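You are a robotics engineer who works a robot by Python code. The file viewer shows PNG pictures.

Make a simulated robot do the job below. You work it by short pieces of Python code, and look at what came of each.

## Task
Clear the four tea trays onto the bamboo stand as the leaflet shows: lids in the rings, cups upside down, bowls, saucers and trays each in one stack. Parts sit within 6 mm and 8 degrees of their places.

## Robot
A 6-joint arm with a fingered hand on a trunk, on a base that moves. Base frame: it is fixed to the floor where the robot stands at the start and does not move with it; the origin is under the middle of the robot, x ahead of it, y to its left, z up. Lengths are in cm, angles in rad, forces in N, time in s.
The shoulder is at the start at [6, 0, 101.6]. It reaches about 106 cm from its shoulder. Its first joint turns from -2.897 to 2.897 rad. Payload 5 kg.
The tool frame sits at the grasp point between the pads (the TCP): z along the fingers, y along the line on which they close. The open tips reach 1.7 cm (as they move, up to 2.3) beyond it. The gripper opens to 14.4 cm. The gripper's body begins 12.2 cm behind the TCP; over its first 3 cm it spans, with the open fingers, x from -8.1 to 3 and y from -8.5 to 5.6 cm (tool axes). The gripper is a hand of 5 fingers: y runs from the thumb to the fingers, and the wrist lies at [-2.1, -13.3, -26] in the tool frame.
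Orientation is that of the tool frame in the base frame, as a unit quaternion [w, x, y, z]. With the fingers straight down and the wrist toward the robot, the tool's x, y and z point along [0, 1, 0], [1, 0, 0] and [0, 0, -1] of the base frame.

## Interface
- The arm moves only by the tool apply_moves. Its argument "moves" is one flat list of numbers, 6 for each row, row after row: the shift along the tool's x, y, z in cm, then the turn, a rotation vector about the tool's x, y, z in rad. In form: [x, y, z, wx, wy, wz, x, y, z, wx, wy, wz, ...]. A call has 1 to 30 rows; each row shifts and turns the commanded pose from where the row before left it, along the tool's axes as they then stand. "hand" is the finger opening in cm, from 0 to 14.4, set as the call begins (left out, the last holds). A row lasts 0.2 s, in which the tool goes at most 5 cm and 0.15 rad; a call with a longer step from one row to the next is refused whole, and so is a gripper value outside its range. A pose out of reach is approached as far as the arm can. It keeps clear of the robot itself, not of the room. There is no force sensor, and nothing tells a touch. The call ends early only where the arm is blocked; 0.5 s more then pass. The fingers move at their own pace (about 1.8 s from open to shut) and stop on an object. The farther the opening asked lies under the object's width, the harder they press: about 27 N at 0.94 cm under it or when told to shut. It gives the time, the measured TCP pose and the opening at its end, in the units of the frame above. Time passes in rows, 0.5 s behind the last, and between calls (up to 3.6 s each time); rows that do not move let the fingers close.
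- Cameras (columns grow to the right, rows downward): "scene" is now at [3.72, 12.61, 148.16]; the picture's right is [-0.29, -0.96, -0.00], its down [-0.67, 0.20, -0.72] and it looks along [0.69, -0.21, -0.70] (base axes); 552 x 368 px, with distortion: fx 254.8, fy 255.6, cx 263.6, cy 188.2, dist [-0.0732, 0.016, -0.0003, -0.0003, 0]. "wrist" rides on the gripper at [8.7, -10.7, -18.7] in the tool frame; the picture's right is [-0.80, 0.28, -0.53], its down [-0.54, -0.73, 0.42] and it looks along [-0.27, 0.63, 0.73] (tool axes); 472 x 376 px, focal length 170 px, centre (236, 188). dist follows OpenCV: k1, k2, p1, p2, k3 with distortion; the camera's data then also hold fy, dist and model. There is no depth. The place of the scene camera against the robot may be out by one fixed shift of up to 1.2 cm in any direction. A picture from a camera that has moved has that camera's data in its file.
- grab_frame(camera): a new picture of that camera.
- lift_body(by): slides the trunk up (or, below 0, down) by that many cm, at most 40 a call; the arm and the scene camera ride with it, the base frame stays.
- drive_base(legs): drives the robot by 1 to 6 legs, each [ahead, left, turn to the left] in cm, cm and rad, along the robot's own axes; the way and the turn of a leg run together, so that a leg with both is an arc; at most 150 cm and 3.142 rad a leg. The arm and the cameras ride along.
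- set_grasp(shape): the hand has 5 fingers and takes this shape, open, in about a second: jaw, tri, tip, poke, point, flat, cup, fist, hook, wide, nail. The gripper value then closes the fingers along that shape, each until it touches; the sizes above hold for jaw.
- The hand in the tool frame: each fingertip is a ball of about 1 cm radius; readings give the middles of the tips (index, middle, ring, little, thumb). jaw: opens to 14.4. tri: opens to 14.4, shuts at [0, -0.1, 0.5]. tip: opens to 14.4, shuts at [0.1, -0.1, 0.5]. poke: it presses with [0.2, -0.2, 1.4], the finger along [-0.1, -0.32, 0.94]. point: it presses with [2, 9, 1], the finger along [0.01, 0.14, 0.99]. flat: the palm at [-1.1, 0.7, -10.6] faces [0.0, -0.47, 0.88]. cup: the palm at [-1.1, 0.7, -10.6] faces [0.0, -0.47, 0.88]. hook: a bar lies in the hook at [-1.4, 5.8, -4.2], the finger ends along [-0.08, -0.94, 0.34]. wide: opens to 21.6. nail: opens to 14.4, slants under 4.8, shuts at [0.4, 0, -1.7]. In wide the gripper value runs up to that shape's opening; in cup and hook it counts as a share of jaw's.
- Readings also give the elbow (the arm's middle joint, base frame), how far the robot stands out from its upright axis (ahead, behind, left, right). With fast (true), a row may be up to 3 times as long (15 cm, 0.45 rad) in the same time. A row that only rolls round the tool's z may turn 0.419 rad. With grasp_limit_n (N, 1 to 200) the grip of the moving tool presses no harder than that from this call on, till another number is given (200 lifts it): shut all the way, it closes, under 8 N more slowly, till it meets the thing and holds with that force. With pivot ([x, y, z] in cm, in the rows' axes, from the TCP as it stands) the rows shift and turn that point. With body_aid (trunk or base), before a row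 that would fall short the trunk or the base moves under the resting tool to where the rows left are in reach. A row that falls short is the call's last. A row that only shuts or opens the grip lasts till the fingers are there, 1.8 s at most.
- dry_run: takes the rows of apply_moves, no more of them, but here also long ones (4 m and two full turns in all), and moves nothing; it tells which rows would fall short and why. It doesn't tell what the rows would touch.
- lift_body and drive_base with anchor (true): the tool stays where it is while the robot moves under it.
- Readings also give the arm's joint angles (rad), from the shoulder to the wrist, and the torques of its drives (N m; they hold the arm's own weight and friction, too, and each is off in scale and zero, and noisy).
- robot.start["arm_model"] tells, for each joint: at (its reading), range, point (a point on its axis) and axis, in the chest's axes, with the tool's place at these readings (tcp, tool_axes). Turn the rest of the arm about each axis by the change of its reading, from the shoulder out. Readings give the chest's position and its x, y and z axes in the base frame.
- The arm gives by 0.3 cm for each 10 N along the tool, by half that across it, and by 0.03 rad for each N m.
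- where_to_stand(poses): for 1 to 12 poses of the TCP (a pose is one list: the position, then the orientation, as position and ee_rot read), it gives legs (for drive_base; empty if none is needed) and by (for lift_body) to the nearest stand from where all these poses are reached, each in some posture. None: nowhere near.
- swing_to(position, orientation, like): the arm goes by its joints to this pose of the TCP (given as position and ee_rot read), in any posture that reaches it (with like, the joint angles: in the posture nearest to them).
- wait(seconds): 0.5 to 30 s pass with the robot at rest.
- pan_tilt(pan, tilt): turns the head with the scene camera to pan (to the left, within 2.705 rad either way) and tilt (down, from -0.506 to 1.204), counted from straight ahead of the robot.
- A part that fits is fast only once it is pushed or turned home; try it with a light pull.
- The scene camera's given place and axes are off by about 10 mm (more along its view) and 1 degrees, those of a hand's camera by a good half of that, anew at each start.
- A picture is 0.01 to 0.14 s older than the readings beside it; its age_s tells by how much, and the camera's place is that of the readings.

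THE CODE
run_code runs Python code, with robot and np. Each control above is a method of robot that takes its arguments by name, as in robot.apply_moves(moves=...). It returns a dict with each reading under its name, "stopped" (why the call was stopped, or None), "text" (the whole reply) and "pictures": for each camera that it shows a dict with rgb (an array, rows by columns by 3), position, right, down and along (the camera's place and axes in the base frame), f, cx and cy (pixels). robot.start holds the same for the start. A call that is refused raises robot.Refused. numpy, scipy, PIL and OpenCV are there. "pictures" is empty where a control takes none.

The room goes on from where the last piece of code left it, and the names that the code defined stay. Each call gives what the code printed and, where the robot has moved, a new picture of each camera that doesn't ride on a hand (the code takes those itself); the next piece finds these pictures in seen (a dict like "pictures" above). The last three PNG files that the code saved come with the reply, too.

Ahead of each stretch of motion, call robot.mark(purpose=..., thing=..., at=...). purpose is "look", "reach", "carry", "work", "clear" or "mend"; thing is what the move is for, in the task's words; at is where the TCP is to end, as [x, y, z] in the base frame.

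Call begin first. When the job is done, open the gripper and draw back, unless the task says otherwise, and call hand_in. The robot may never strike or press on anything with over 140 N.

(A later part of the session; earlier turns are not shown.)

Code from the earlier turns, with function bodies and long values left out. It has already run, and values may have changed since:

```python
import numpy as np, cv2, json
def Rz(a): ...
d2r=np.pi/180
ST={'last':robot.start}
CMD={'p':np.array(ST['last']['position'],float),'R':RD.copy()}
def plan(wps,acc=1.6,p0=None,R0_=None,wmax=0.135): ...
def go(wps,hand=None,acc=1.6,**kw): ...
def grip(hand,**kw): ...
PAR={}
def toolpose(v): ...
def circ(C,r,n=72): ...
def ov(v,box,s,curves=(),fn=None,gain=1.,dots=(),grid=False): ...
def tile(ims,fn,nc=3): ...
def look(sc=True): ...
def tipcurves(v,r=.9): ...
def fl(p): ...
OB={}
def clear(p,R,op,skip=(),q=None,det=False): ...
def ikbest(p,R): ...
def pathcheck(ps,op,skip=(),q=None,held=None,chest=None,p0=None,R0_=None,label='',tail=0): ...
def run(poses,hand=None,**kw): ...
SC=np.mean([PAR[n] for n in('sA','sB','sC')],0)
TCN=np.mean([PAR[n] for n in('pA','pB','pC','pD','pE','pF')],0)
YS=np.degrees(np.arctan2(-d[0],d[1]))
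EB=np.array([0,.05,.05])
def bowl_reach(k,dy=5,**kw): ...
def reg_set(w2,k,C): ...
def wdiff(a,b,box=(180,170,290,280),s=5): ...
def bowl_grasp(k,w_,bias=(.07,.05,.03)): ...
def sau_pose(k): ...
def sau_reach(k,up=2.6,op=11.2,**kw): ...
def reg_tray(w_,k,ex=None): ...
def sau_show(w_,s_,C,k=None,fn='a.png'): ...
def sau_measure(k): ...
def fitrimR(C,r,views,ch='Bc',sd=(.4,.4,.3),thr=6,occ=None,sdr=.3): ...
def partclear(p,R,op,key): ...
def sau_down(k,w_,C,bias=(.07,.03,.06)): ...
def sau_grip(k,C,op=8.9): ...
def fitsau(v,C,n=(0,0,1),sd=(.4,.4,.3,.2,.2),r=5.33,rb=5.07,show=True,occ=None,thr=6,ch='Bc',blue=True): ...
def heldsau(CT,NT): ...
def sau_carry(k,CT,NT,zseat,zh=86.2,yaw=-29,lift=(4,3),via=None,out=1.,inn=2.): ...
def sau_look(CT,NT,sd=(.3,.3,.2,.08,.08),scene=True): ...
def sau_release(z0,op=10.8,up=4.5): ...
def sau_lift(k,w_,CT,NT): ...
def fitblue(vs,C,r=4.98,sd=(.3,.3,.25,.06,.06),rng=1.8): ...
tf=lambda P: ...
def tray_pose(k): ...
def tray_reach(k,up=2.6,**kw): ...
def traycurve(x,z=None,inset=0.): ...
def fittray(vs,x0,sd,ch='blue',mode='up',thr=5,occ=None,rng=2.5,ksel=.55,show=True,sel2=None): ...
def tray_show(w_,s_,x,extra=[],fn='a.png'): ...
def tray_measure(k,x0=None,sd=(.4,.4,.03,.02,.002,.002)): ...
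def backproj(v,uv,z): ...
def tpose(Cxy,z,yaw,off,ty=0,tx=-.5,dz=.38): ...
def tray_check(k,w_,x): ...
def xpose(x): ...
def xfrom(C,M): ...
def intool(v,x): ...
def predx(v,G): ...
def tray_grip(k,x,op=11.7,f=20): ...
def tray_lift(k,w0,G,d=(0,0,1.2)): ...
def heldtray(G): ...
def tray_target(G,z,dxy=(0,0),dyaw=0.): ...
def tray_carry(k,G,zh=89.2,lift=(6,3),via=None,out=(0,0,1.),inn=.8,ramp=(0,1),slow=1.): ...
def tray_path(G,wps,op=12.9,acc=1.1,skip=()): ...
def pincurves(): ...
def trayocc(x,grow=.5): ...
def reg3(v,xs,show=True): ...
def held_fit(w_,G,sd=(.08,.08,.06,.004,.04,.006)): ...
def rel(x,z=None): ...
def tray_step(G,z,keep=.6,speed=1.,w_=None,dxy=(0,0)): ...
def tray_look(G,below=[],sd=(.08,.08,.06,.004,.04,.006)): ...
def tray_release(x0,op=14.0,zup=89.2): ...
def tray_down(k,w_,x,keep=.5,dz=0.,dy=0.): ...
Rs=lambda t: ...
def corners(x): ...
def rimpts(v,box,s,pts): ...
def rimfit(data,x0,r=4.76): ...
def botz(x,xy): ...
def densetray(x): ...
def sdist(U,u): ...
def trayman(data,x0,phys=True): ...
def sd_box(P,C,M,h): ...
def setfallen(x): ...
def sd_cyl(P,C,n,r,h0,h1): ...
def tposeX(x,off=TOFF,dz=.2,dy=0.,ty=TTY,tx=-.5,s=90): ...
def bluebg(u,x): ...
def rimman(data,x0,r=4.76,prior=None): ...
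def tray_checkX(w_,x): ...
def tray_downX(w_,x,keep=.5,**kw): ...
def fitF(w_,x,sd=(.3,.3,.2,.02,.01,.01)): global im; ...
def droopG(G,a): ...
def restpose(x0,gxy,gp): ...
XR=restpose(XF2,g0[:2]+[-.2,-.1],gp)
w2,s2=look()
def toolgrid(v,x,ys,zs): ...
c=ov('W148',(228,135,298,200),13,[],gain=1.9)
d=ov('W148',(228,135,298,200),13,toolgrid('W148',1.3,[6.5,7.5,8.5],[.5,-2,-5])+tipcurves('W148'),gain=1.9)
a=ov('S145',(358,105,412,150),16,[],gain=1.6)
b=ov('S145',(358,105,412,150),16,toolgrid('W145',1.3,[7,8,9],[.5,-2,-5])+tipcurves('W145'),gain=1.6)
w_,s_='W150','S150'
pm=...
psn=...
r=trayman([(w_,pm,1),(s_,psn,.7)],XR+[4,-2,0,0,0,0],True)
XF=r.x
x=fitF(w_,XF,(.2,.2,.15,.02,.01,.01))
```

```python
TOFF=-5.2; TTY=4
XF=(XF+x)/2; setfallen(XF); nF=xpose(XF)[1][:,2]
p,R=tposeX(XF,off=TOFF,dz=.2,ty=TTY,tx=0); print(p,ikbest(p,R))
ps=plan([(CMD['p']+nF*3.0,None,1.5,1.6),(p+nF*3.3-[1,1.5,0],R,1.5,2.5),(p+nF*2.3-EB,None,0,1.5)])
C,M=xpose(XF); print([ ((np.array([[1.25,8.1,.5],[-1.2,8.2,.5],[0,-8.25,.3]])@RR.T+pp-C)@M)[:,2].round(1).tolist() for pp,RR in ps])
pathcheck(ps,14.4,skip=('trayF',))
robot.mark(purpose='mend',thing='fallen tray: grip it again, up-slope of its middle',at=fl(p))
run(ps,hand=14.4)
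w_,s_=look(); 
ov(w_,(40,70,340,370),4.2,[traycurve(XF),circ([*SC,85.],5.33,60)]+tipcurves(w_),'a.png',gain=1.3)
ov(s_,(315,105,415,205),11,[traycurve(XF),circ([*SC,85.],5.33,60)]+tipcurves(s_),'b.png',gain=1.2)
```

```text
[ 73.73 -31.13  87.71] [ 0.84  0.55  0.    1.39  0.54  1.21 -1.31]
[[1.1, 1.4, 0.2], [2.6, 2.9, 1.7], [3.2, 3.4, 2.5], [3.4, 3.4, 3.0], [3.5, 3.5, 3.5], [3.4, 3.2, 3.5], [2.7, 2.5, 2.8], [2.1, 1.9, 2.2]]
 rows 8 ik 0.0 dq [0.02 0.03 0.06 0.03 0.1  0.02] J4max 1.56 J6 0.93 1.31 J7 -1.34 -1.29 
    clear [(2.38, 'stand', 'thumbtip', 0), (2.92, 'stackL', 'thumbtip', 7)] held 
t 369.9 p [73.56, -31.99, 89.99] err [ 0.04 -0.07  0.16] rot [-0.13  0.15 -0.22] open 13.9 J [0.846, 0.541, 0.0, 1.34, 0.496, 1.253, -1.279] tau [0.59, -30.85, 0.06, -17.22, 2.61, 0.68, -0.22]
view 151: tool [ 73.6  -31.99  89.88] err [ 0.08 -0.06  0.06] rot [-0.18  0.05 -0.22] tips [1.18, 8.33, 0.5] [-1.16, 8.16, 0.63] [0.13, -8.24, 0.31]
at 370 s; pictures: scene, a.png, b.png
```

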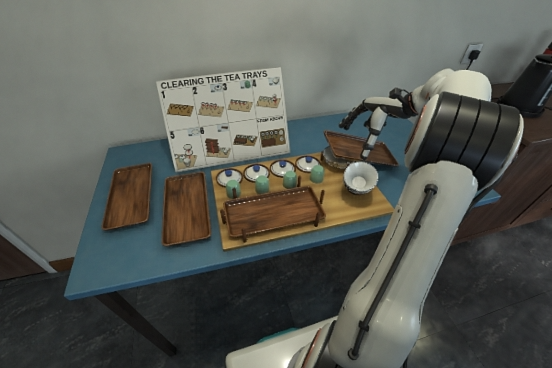

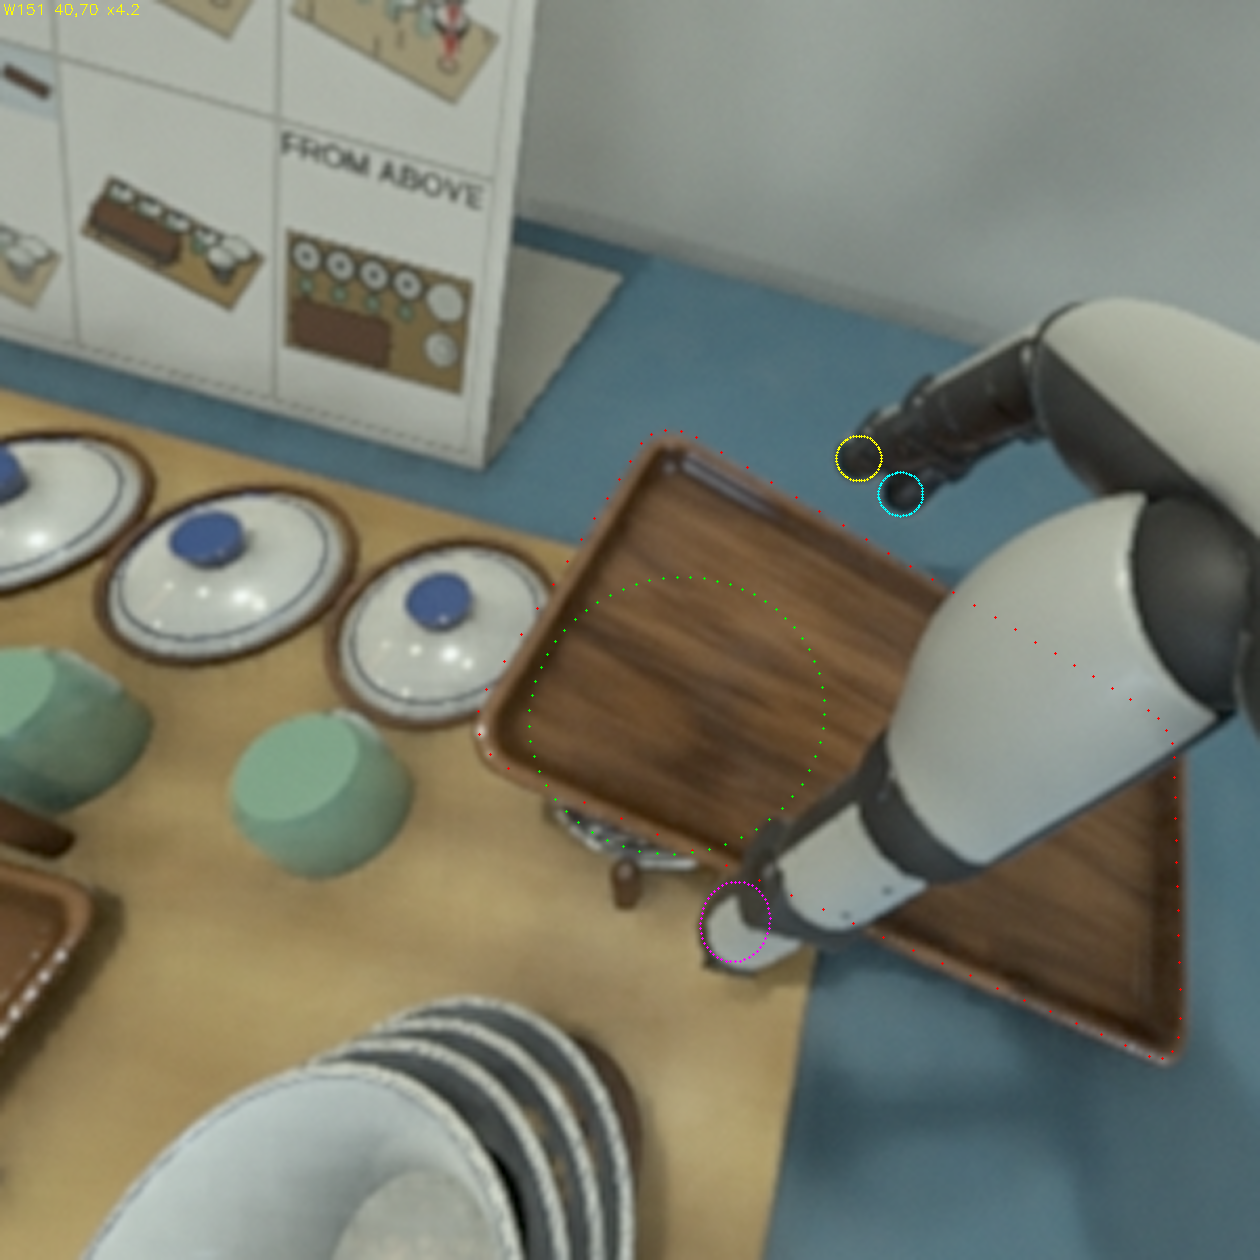

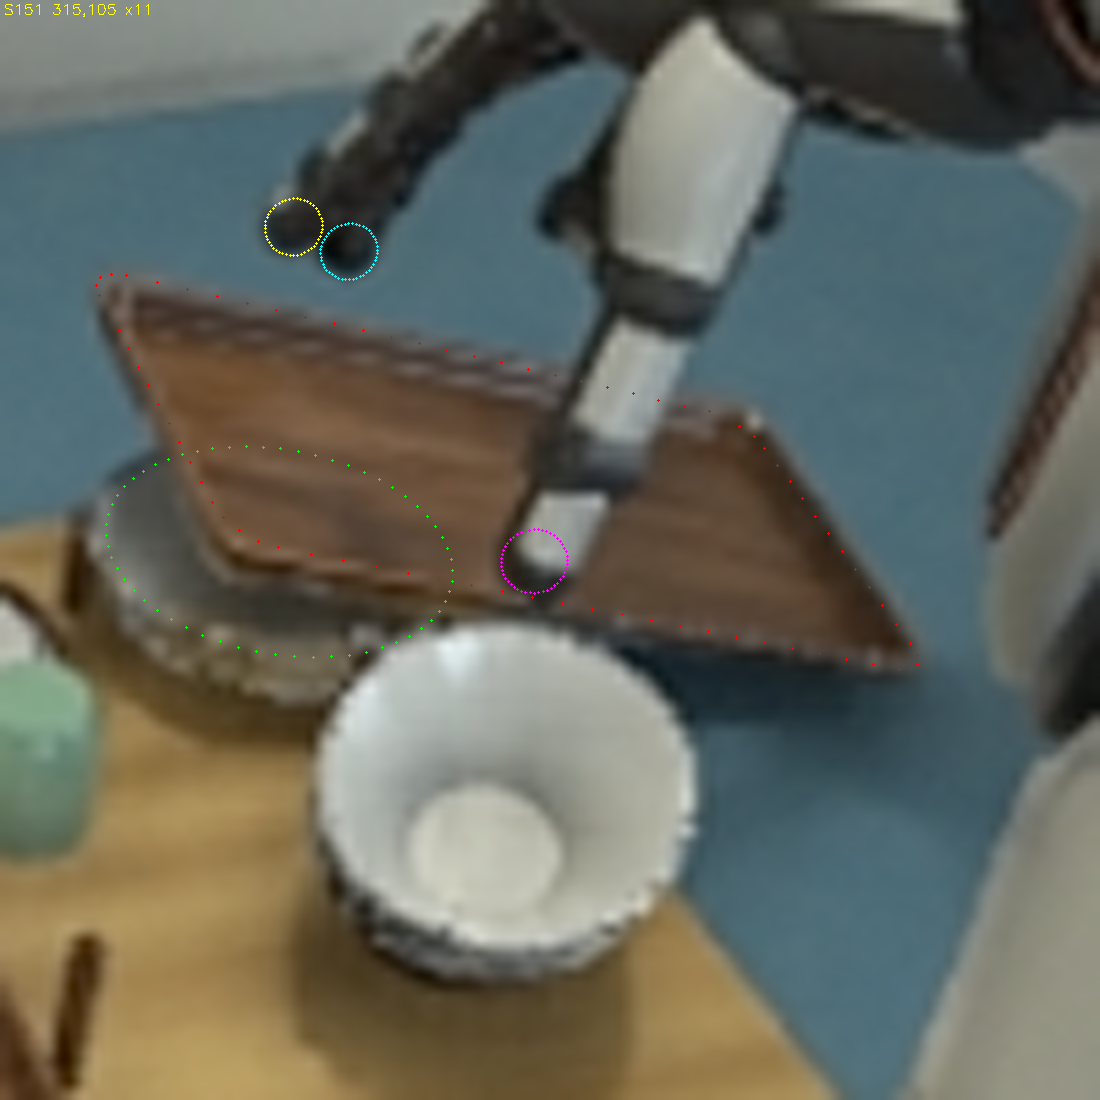

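```python
x=fitF(w_,XF,(.4,.4,.3,.02,.03,.03)); db=ST['dots'][w_]
pm=rimpts(w_,(40,70),4.2,[(476,730),(488,695),(530,625),(560,575),(490,768),(545,797),(640,838),(700,864)])
psn=rimpts(s_,(315,105),11,[(98,298),(120,278),(300,320),(450,355),(700,405),(755,412),(820,510),(900,632),(912,668),(800,655),(650,632),(450,603),(300,577),(225,548),(150,410)])
r=trayman([(w_,db,1),(w_,pm,1),(s_,psn,.6)],x,False); XF=r.x; print(XF[:3],XF[3:]/d2r,r.fun.round(1))
print([round(botz(XF,PAR[m]),2) for m in('sA','sB','sC')], traycurve(XF,-1.5,1.1)[:,2].min(), min(botz(XF,q[:2]) for q in circ([*SC,0],5.3,60)))
setfallen(XF); tray_checkX(w_,XF)
ov(w_,(130,150,340,340),6,[traycurve(XF),traycurve(x)]+tipcurves(w_),'a.png',gain=1.3,dots=np.r_[db,pm])
```

```text
tray [ 73.   -36.03  85.89] yaw,tilt [-97.39  17.45  -7.27] sd [0.07 0.05 0.07] [0.41 0.54 0.53] [('W151', 41, 0.0, 0.7)]
[ 73.04 -35.99  85.82] [-97.63  16.93  -7.61] [-0.1  0.2  0.1 -0.   0.   0.1  0.  -0.1 -0.2 -0.2 -0.1 -0.2 -0.3  0.   0.1  0.   0.   0.   0.1 -0.2 -0.2 -0.3 -0.1 -0.1 -0.1 -0.   0.2  1.  -0.2 -0.2 -0.2
 -0.1 -0.1 -0.1  0.1  0.2  0.1  0.1 -0.1 -0.  -0.2  0.2  0.2 -0.1 -0.3  0.  -0.1 -0.   0.  -0.1 -0.1  0.3  0.6  0.6 -0.1  0.4  0.6  0.1 -0.1 -0.2 -0.4 -0.3
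 -0.2 -0.2]
[np.float64(88.82), np.float64(85.62), np.float64(86.14)] 80.06310451225364 85.07949800433724
tips across [ 8.64  8.45 -7.91] along [-6.27 -3.95 -5.29] over rim [1.9  1.55 2.65] hand y in tray [ 0.01  1.   -0.04]
at 370 s; pictures: a.png
```

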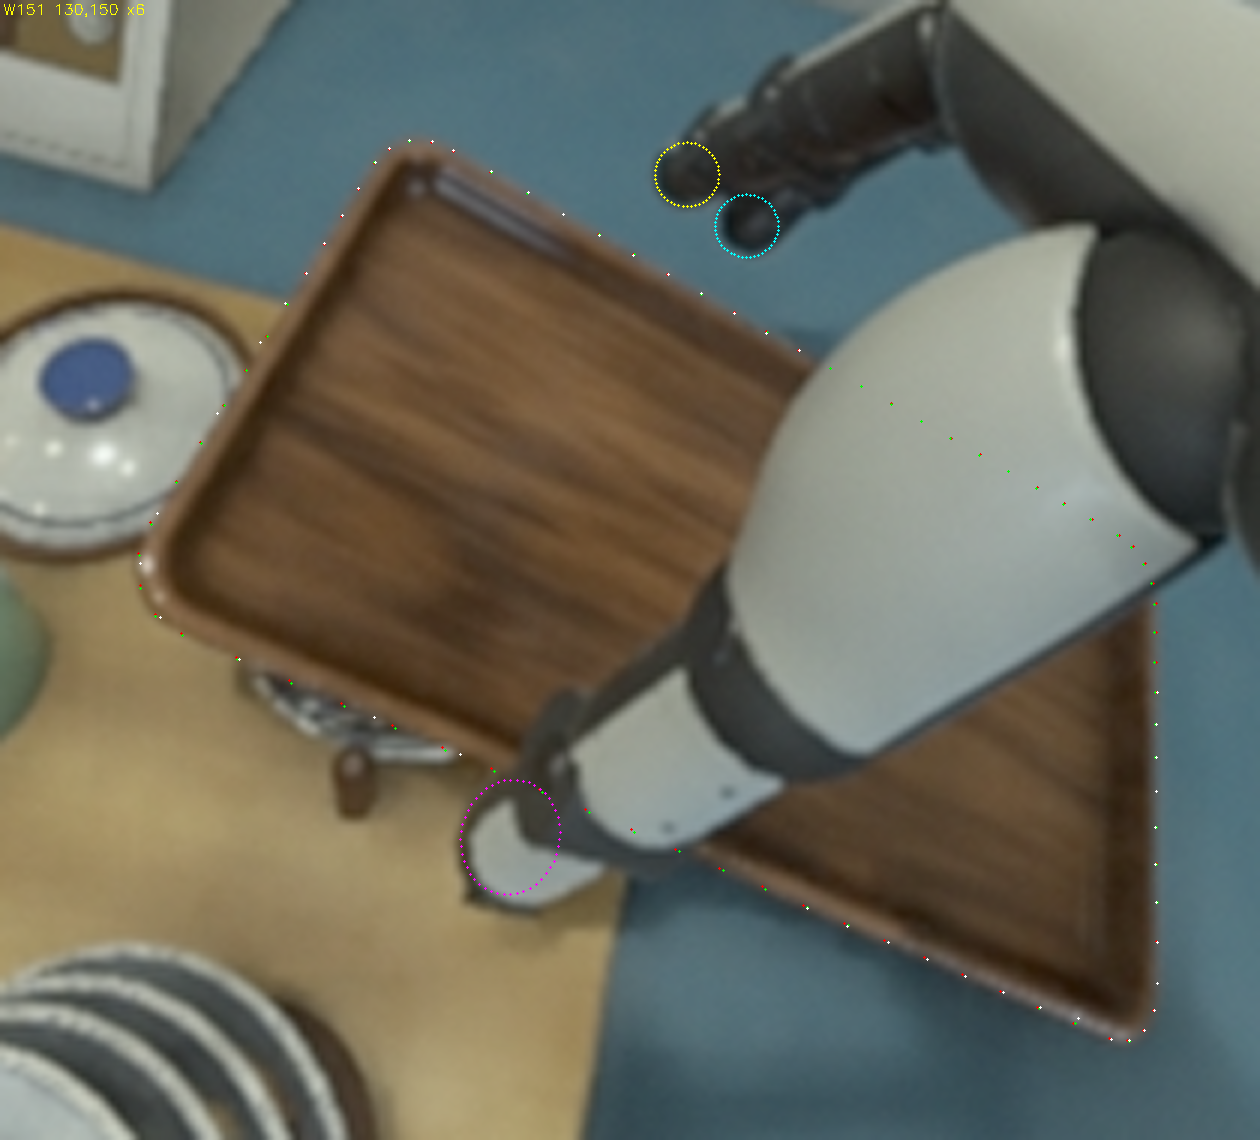

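```python
tray_downX(w_,XF,off=TOFF,dz=.18,ty=TTY,tx=0)
w_,s_=look(); tray_checkX(w_,XF); x=fitF(w_,XF,(.3,.3,.2,.02,.008,.008)); tray_checkX(w_,x)
ov(w_,(110,130,350,340),5,[traycurve(XF),traycurve(x)]+tipcurves(w_),'a.png',gain=1.3,dots=ST['dots'][w_])
ov(s_,(315,110,415,205),11,[traycurve(XF)]+tipcurves(s_),'b.png',gain=1.2)
```

```text
step [-0.01  0.82 -2.29] [(0.53, 'trayF', 'indextip'), (1.82, 'stackS', 'thumbtip'), (1.92, 'sC', 'thumbtip')]
t 371.1 p [73.64, -31.15, 87.55] err [ 0.13 -0.05  0.01] rot [0.13 0.11 0.09] open 13.9 J [0.841, 0.511, 0.0, 1.457, 0.606, 1.145, -1.356] tau [0.47, -29.98, -0.07, -17.14, 2.36, 0.68, -0.12]
view 152: tool [ 73.56 -31.15  87.58] err [ 0.05 -0.05  0.04] rot [0.16 0.01 0.02] tips [1.18, 8.33, 0.5] [-1.16, 8.16, 0.63] [0.13, -8.24, 0.31]
tips across [ 8.29  8.12 -8.28] along [-6.4  -4.08 -5.31] over rim [-0.22 -0.53 -0.1 ] hand y in tray [-0.  1. -0.]
tray [ 73.   -36.08  85.9 ] yaw,tilt [-97.33  17.06  -7.51] sd [0.05 0.04 0.05] [0.31 0.31 0.32] [('W152', 37, 0.2, 1.1)]
tips across [ 8.34  8.16 -8.23] along [-6.42 -4.1  -5.42] over rim [-0.33 -0.63 -0.24] hand y in tray [0. 1. 0.]
at 371 s; pictures: scene, a.png, b.png
```

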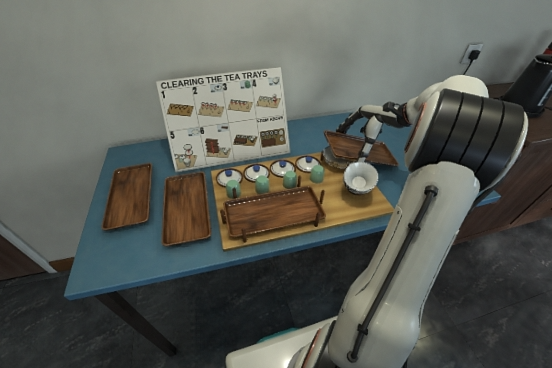

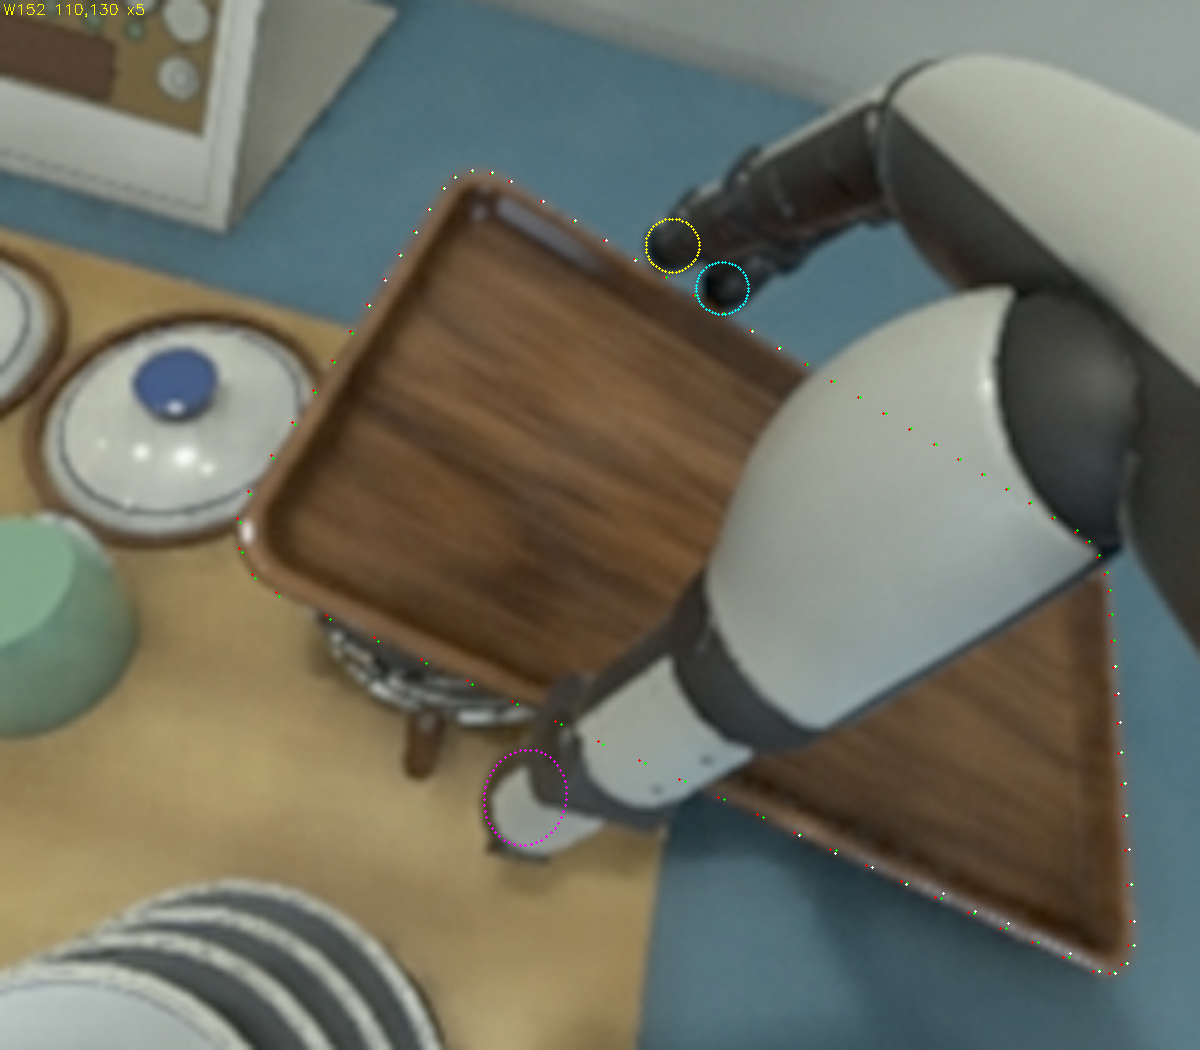

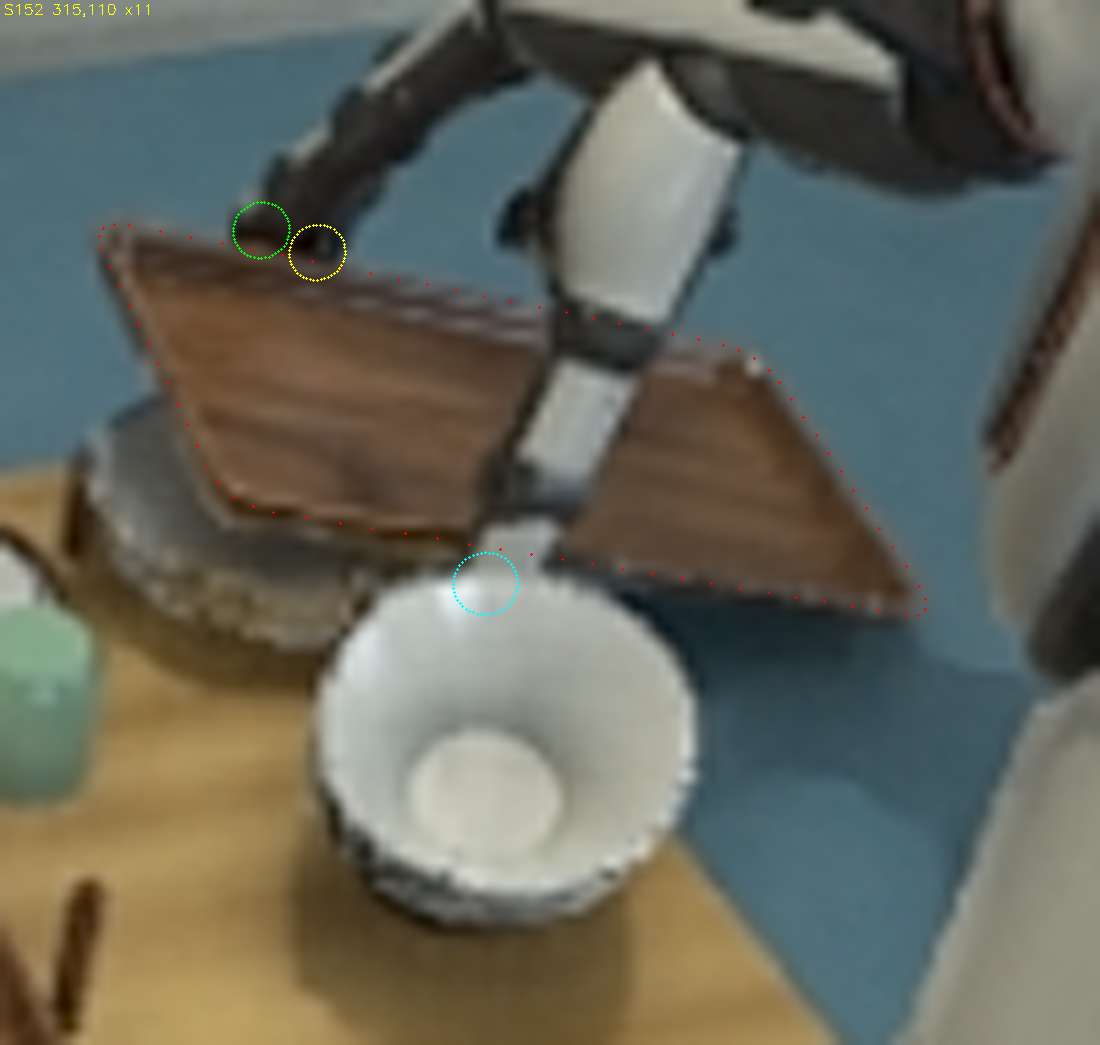

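```python
w0=w_; r=grip(11.7,grasp_limit_n=20)
w_,s_=look(); x=fitF(w_,x,(.4,.4,.2,.03,.02,.02)); tray_checkX(w_,x); G=intool(w_,x)
ov(w_,(110,130,350,340),5,[traycurve(XF),traycurve(x)]+tipcurves(w_),'a.png',gain=1.3,dots=ST['dots'][w_])
ov(s_,(315,110,415,205),11,[traycurve(XF),traycurve(x)]+tipcurves(s_),'b.png',gain=1.2)
```

```text
t 372.2 p [73.64, -31.19, 87.58] err [ 0.13 -0.09  0.04] rot [0.2  0.03 0.08] open 13.23 J [0.841, 0.511, 0.0, 1.456, 0.606, 1.147, -1.354] tau [-0.1, -29.1, 0.03, -16.97, 2.42, 0.79, -0.24]
view 153: tool [ 73.56 -31.18  87.61] err [ 0.05 -0.08  0.07] rot [ 0.21  0.   -0.03] tips [1.2, 7.63, 0.57] [-1.14, 7.52, 0.62] [-0.05, -7.33, 0.53]
tray [ 73.19 -36.24  85.97] yaw,tilt [-97.59  16.78  -7.39] sd [0.06 0.04 0.06] [0.38 0.42 0.43] [('W153', 39, 0.2, 1.1)]
tips across [ 7.4   7.29 -7.56] along [-6.57 -4.24 -5.31] over rim [-0.4  -0.64 -0.5 ] hand y in tray [-0.  1.  0.]
in tool [-5.31  0.23 -0.37] normal [ 0.08  0.   -1.  ] long axis [-1.   -0.   -0.08]
at 372 s; pictures: scene, a.png, b.png
```

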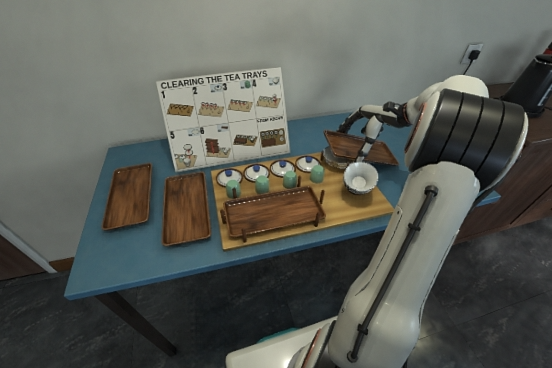

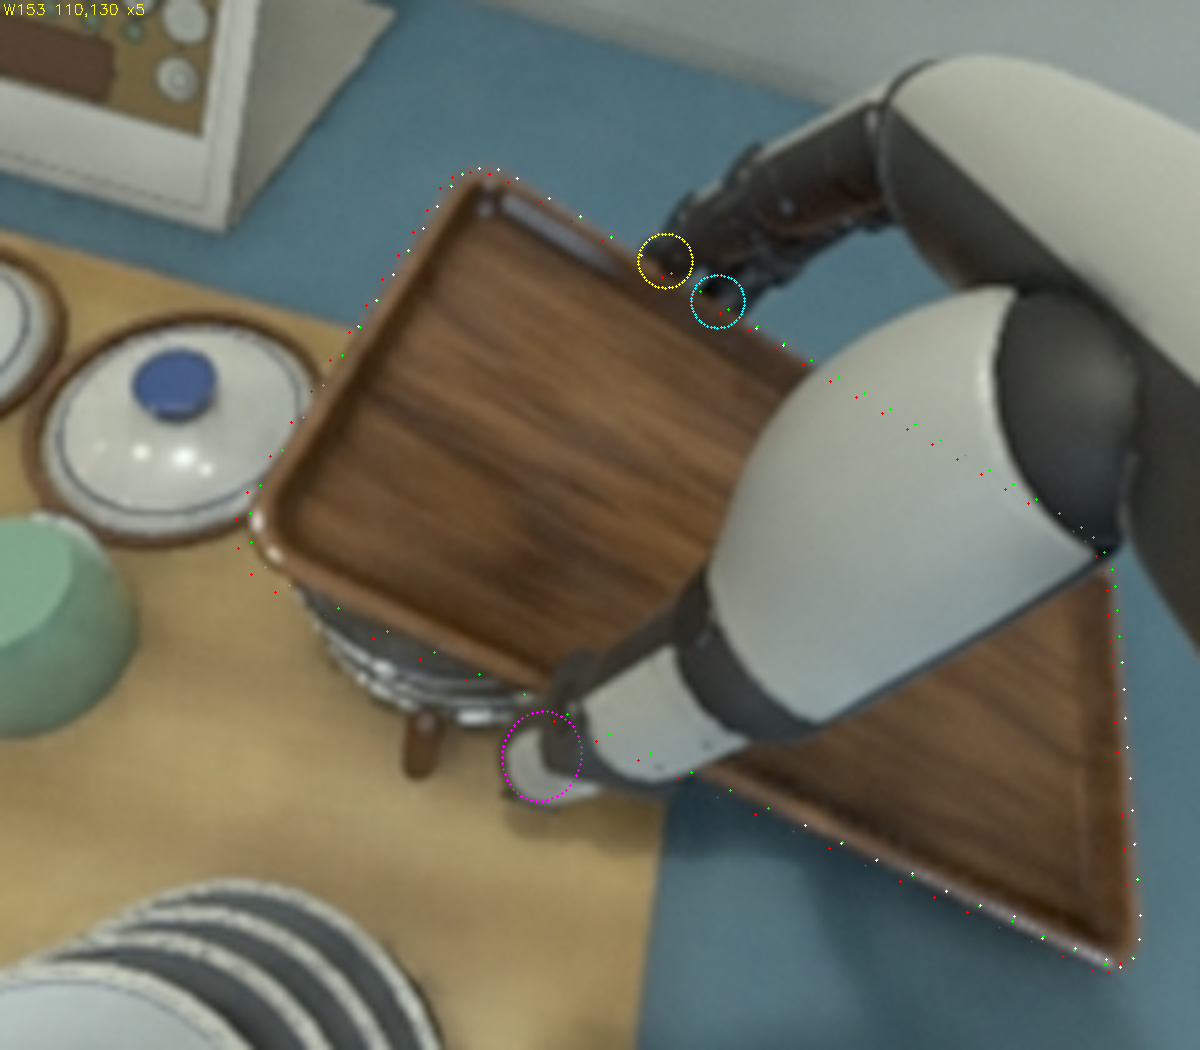

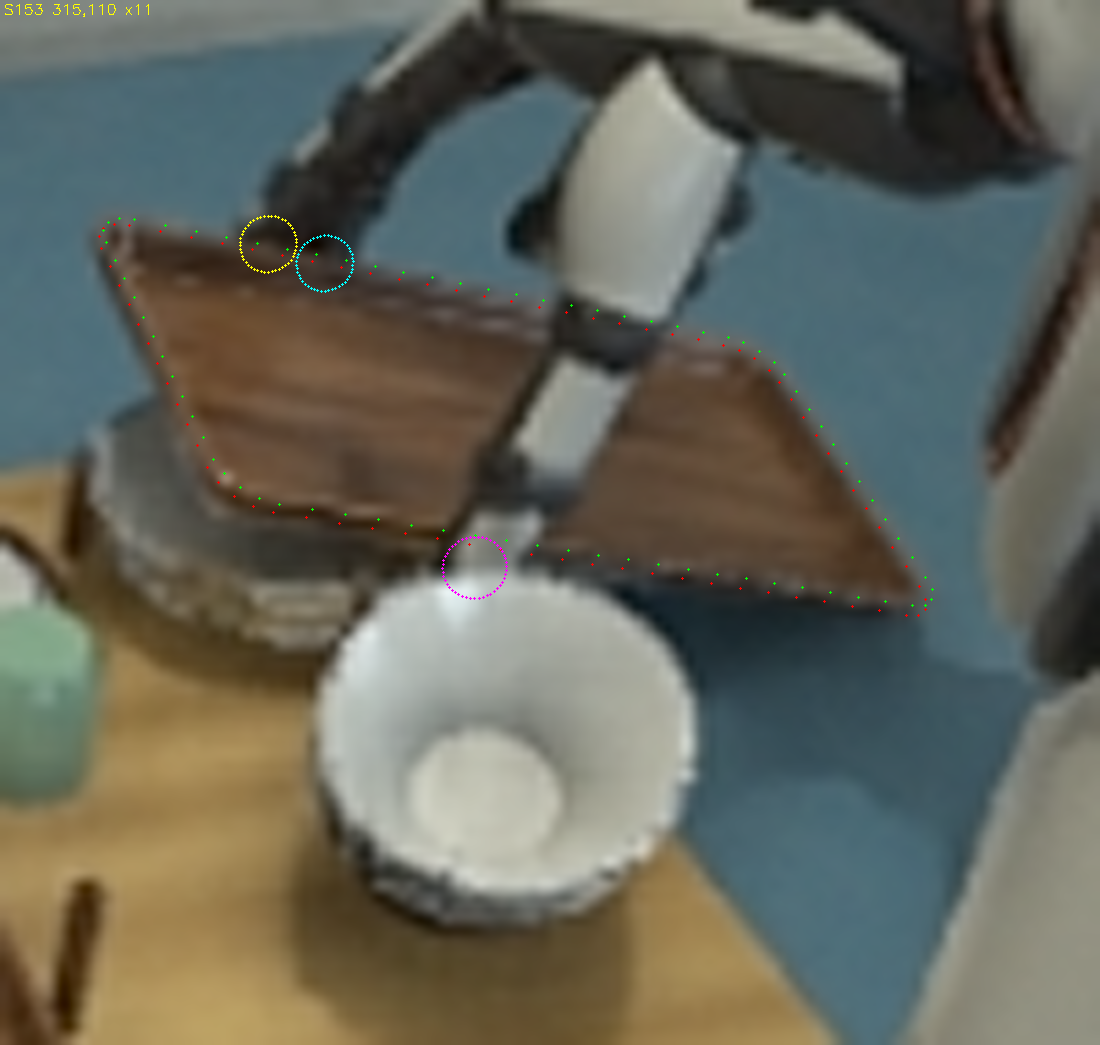

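```python
w0=w_; G0=G
robot.mark(purpose='mend',thing='fallen tray, off the saucers and onto the tray stack',at=fl(tpose(TCN,83.9,YS,TOFF,TTY)[0]))
go([(CMD['p']+[0,0,1.0],None,0,.5)])
w_,s_=look(); xp=predx(w_,G)
ov(w_,(110,130,350,340),5,[traycurve(xp)]+tipcurves(w_),'a.png',gain=1.3)
ov(s_,(315,110,415,205),11,[traycurve(xp)]+tipcurves(s_),'b.png',gain=1.2)
tile(wdiff(w0,w_,(110,130,350,340),2.5),'c.png')
x=fitF(w_,xp,(.2,.2,.15,.02,.04,.015)); tray_checkX(w_,x); G1=intool(w_,x); print(traycurve(x,-1.5,1.1)[:,2].min())
```

```text
t 373.2 p [73.56, -31.1, 88.73] err [0.05 0.   0.19] rot [0.2  0.03 0.08] open 13.18 J [0.843, 0.501, 0.0, 1.449, 0.59, 1.162, -1.342] tau [0.3, -30.2, -0.07, -18.0, 2.78, 0.81, -0.19]
view 154: tool [ 73.58 -31.25  88.53] err [ 0.07 -0.15 -0.01] rot [ 0.22 -0.01 -0.07] tips [1.2, 7.63, 0.57] [-1.14, 7.52, 0.62] [-0.07, -7.29, 0.45]
tray [ 73.18 -36.29  86.8 ] yaw,tilt [-97.54  17.66  -7.34] sd [0.06 0.04 0.05] [0.35 0.39 0.4 ] [('W154', 38, 0.2, 0.9)]
tips across [ 7.44  7.34 -7.48] along [-6.57 -4.24 -5.3 ] over rim [-0.39 -0.59 -0.44] hand y in tray [-0.    1.    0.01]
in tool [-5.33  0.19 -0.28] normal [ 0.06  0.01 -1.  ] long axis [-1.   -0.   -0.06]
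80.9390141309134
at 373 s; pictures: scene, a.png, b.png, c.png
```

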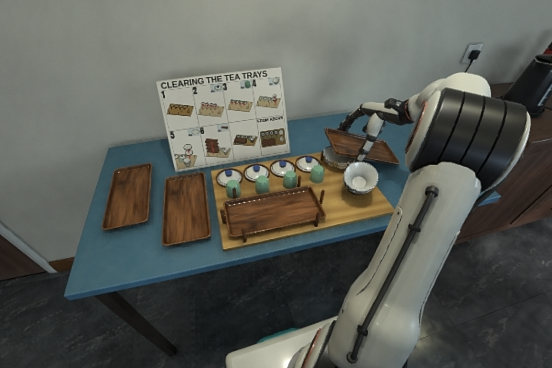

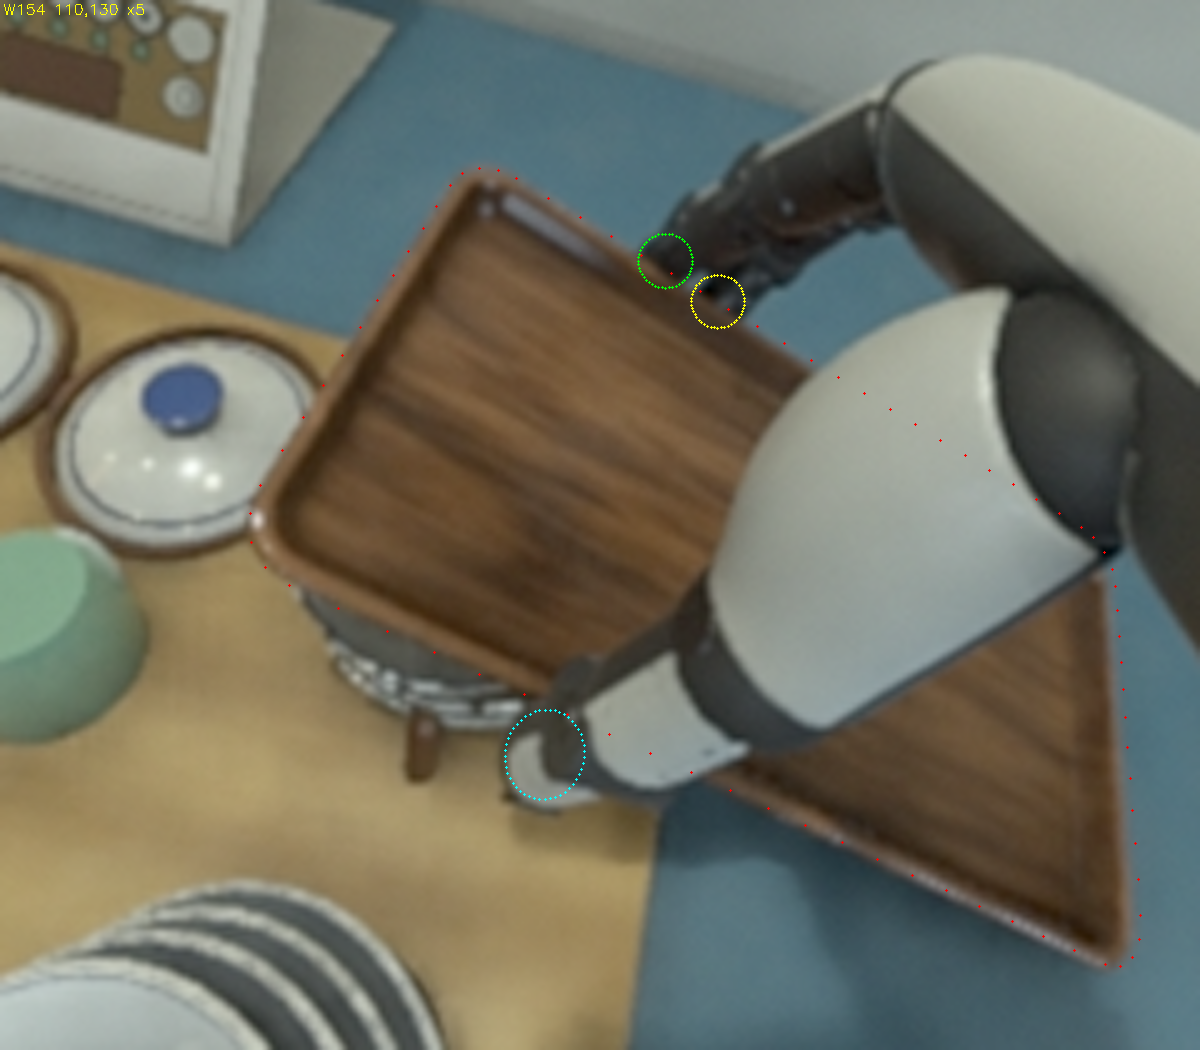

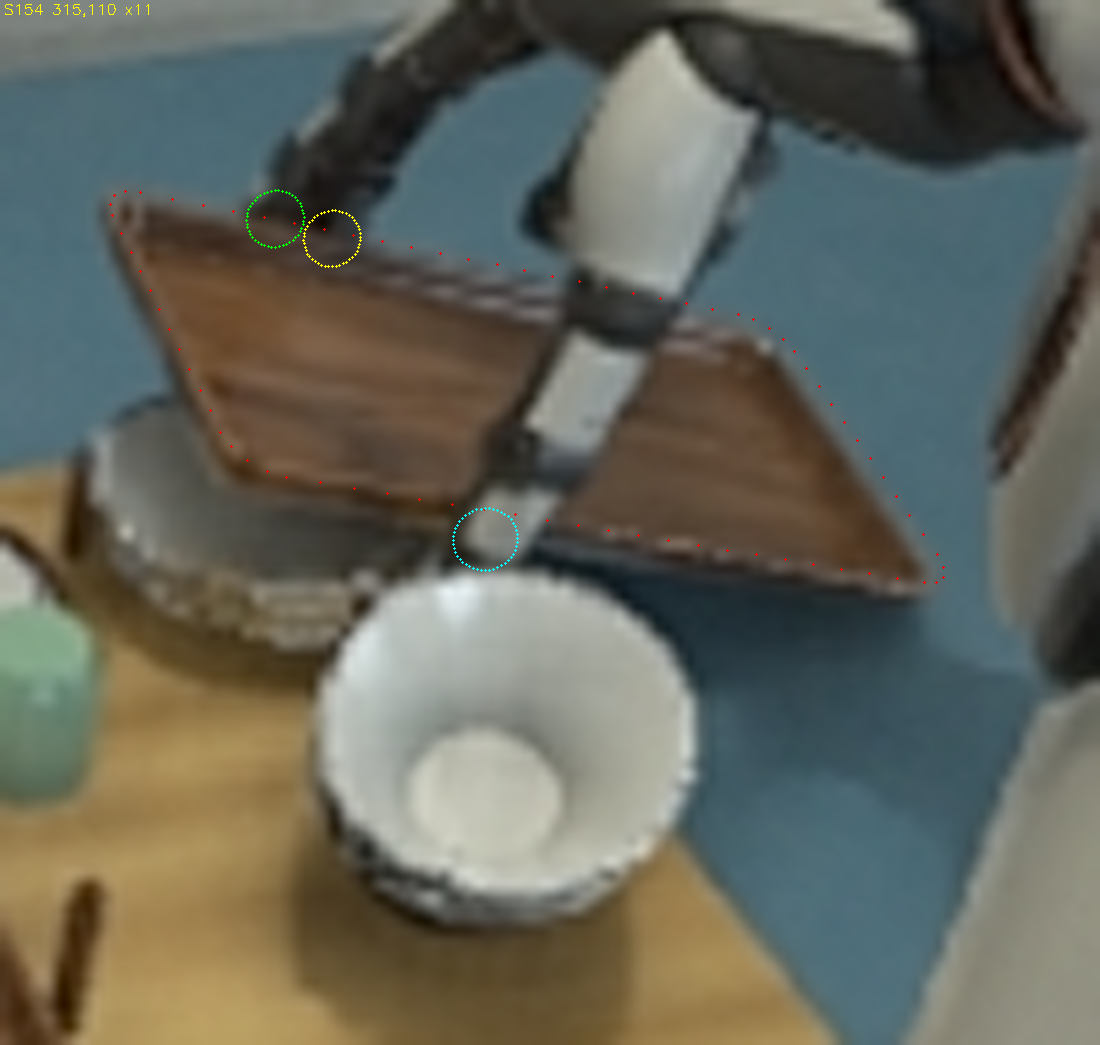

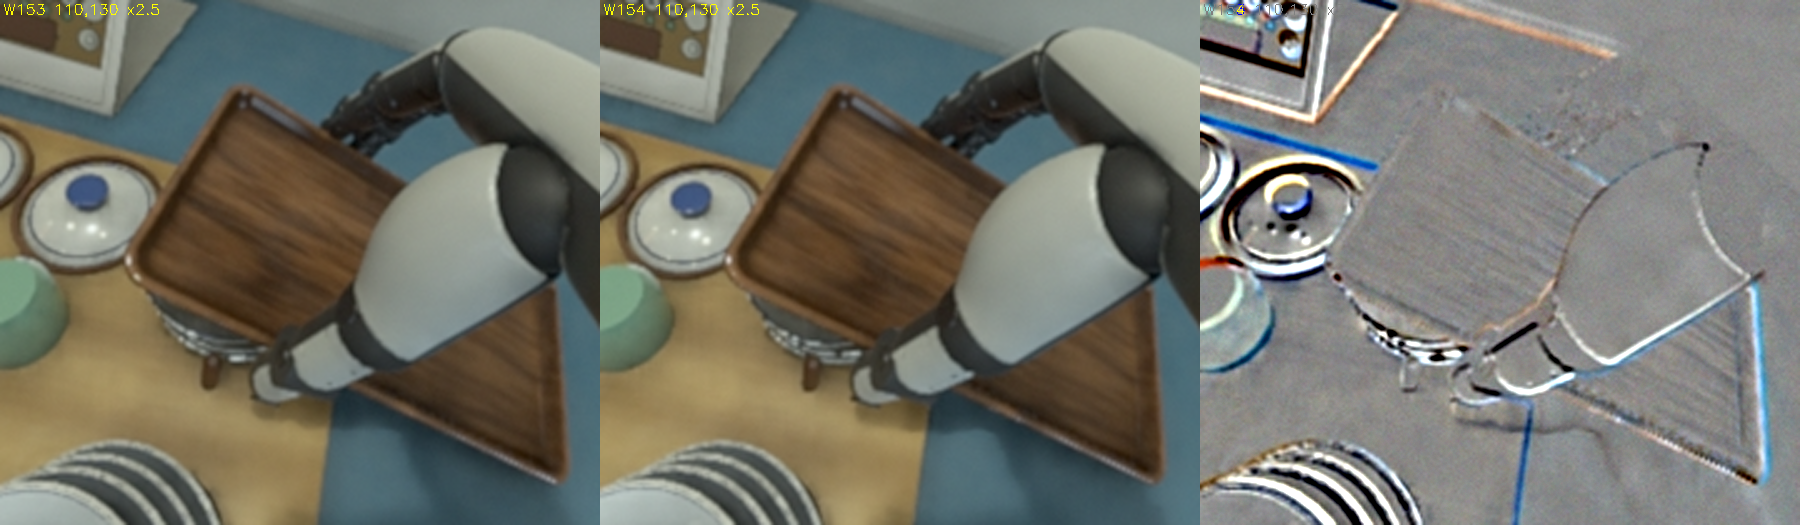

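```python
G=G1; w0=w_
OB.pop('trayF')
pT,RT=tray_target(G,89.2); print(pT)
Rl=Rz(-2.5*d2r)@RT
ps=tray_path(G,[(np.array([73.3,-28.5,89.4]),Rl,0,2.)])
```

```text
[58.62  6.76 89.26]
 rows 9 ik 0.0 dq [0.02 0.02 0.02 0.04 0.04 0.04] J4max 1.57 J6 0.91 1.16 J7 -1.34 -1.13 
    clear [(1.98, 'stackL', 'thumbtip', 8), (2.12, 'stackS', 'thumbtip', 0), (2.27, 'sC', 'thumbtip', 1)] held 
   held [((1.0, 0), 'table'), ((1.1, 0), 'stackS'), ((1.2, 0), 'sB'), ((2.4, 1), 'sC'), ((2.6, 7), 'sA'), ((3.4, 8), 'pcup4'), ((3.6, 0), 'stand')]
   [[73.5, -31.0, 88.6], [73.5, -30.7, 88.7], [73.4, -30.3, 88.8], [73.4, -30.0, 88.9], [73.4, -29.6, 89.0], [73.4, -29.3, 89.2], [73.3, -28.9, 89.3], [73.3, -28.6, 89.4], [73.3, -28.5, 89.4]]
   every row is in reach
at 373 s; pictures: scene
```

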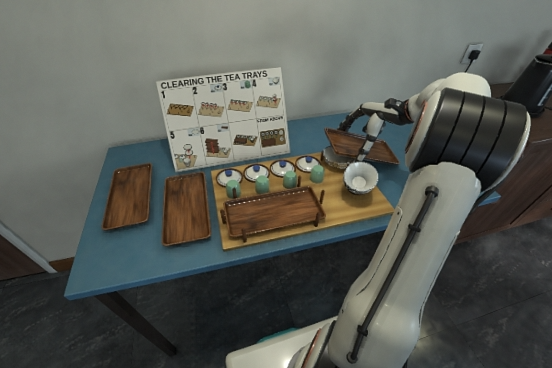

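```python
run(ps)
w_,s_=look(); xp=predx(w_,G)
ov(w_,(110,130,350,340),5,[traycurve(xp)]+tipcurves(w_),'a.png',gain=1.3)
tile(wdiff(w0,w_,(110,130,350,340),2.5),'c.png')
x=fitF(w_,xp,(.1,.1,.1,.01,.04,.01)); tray_checkX(w_,x); G1=intool(w_,x)
ov(s_,(300,100,415,205),9,[traycurve(xp)]+tipcurves(s_),'b.png',gain=1.2)
```

```text
t 375.6 p [73.41, -28.5, 89.42] err [0.11 0.   0.02] rot [ 0.2   0.12 -0.12] open 13.29 J [0.686, 0.342, 0.0, 1.564, 0.326, 0.909, -1.119] tau [0.47, -27.9, -0.04, -18.7, 1.7, -0.69, -0.15]
view 155: tool [ 73.37 -28.47  89.26] err [ 0.07  0.03 -0.14] rot [ 0.22  0.12 -0.05] tips [1.2, 7.63, 0.57] [-1.3, 7.48, 0.6] [0.17, -7.33, 0.49]
tray [ 72.94 -33.78  89.07] yaw,tilt [-96.15   1.56   0.05] sd [0.04 0.03 0.05] [0.27 0.31 0.34] [('W155', 37, 0.1, 0.5)]
tips across [ 7.48  7.35 -7.47] along [-6.6  -4.1  -5.46] over rim [-0.42 -0.55 -0.49] hand y in tray [-0.01  1.    0.01]
in tool [-5.32  0.11 -0.16] normal [ 0.04  0.01 -1.  ] long axis [-1.   -0.01 -0.04]
at 376 s; pictures: scene, a.png, c.png, b.png
```

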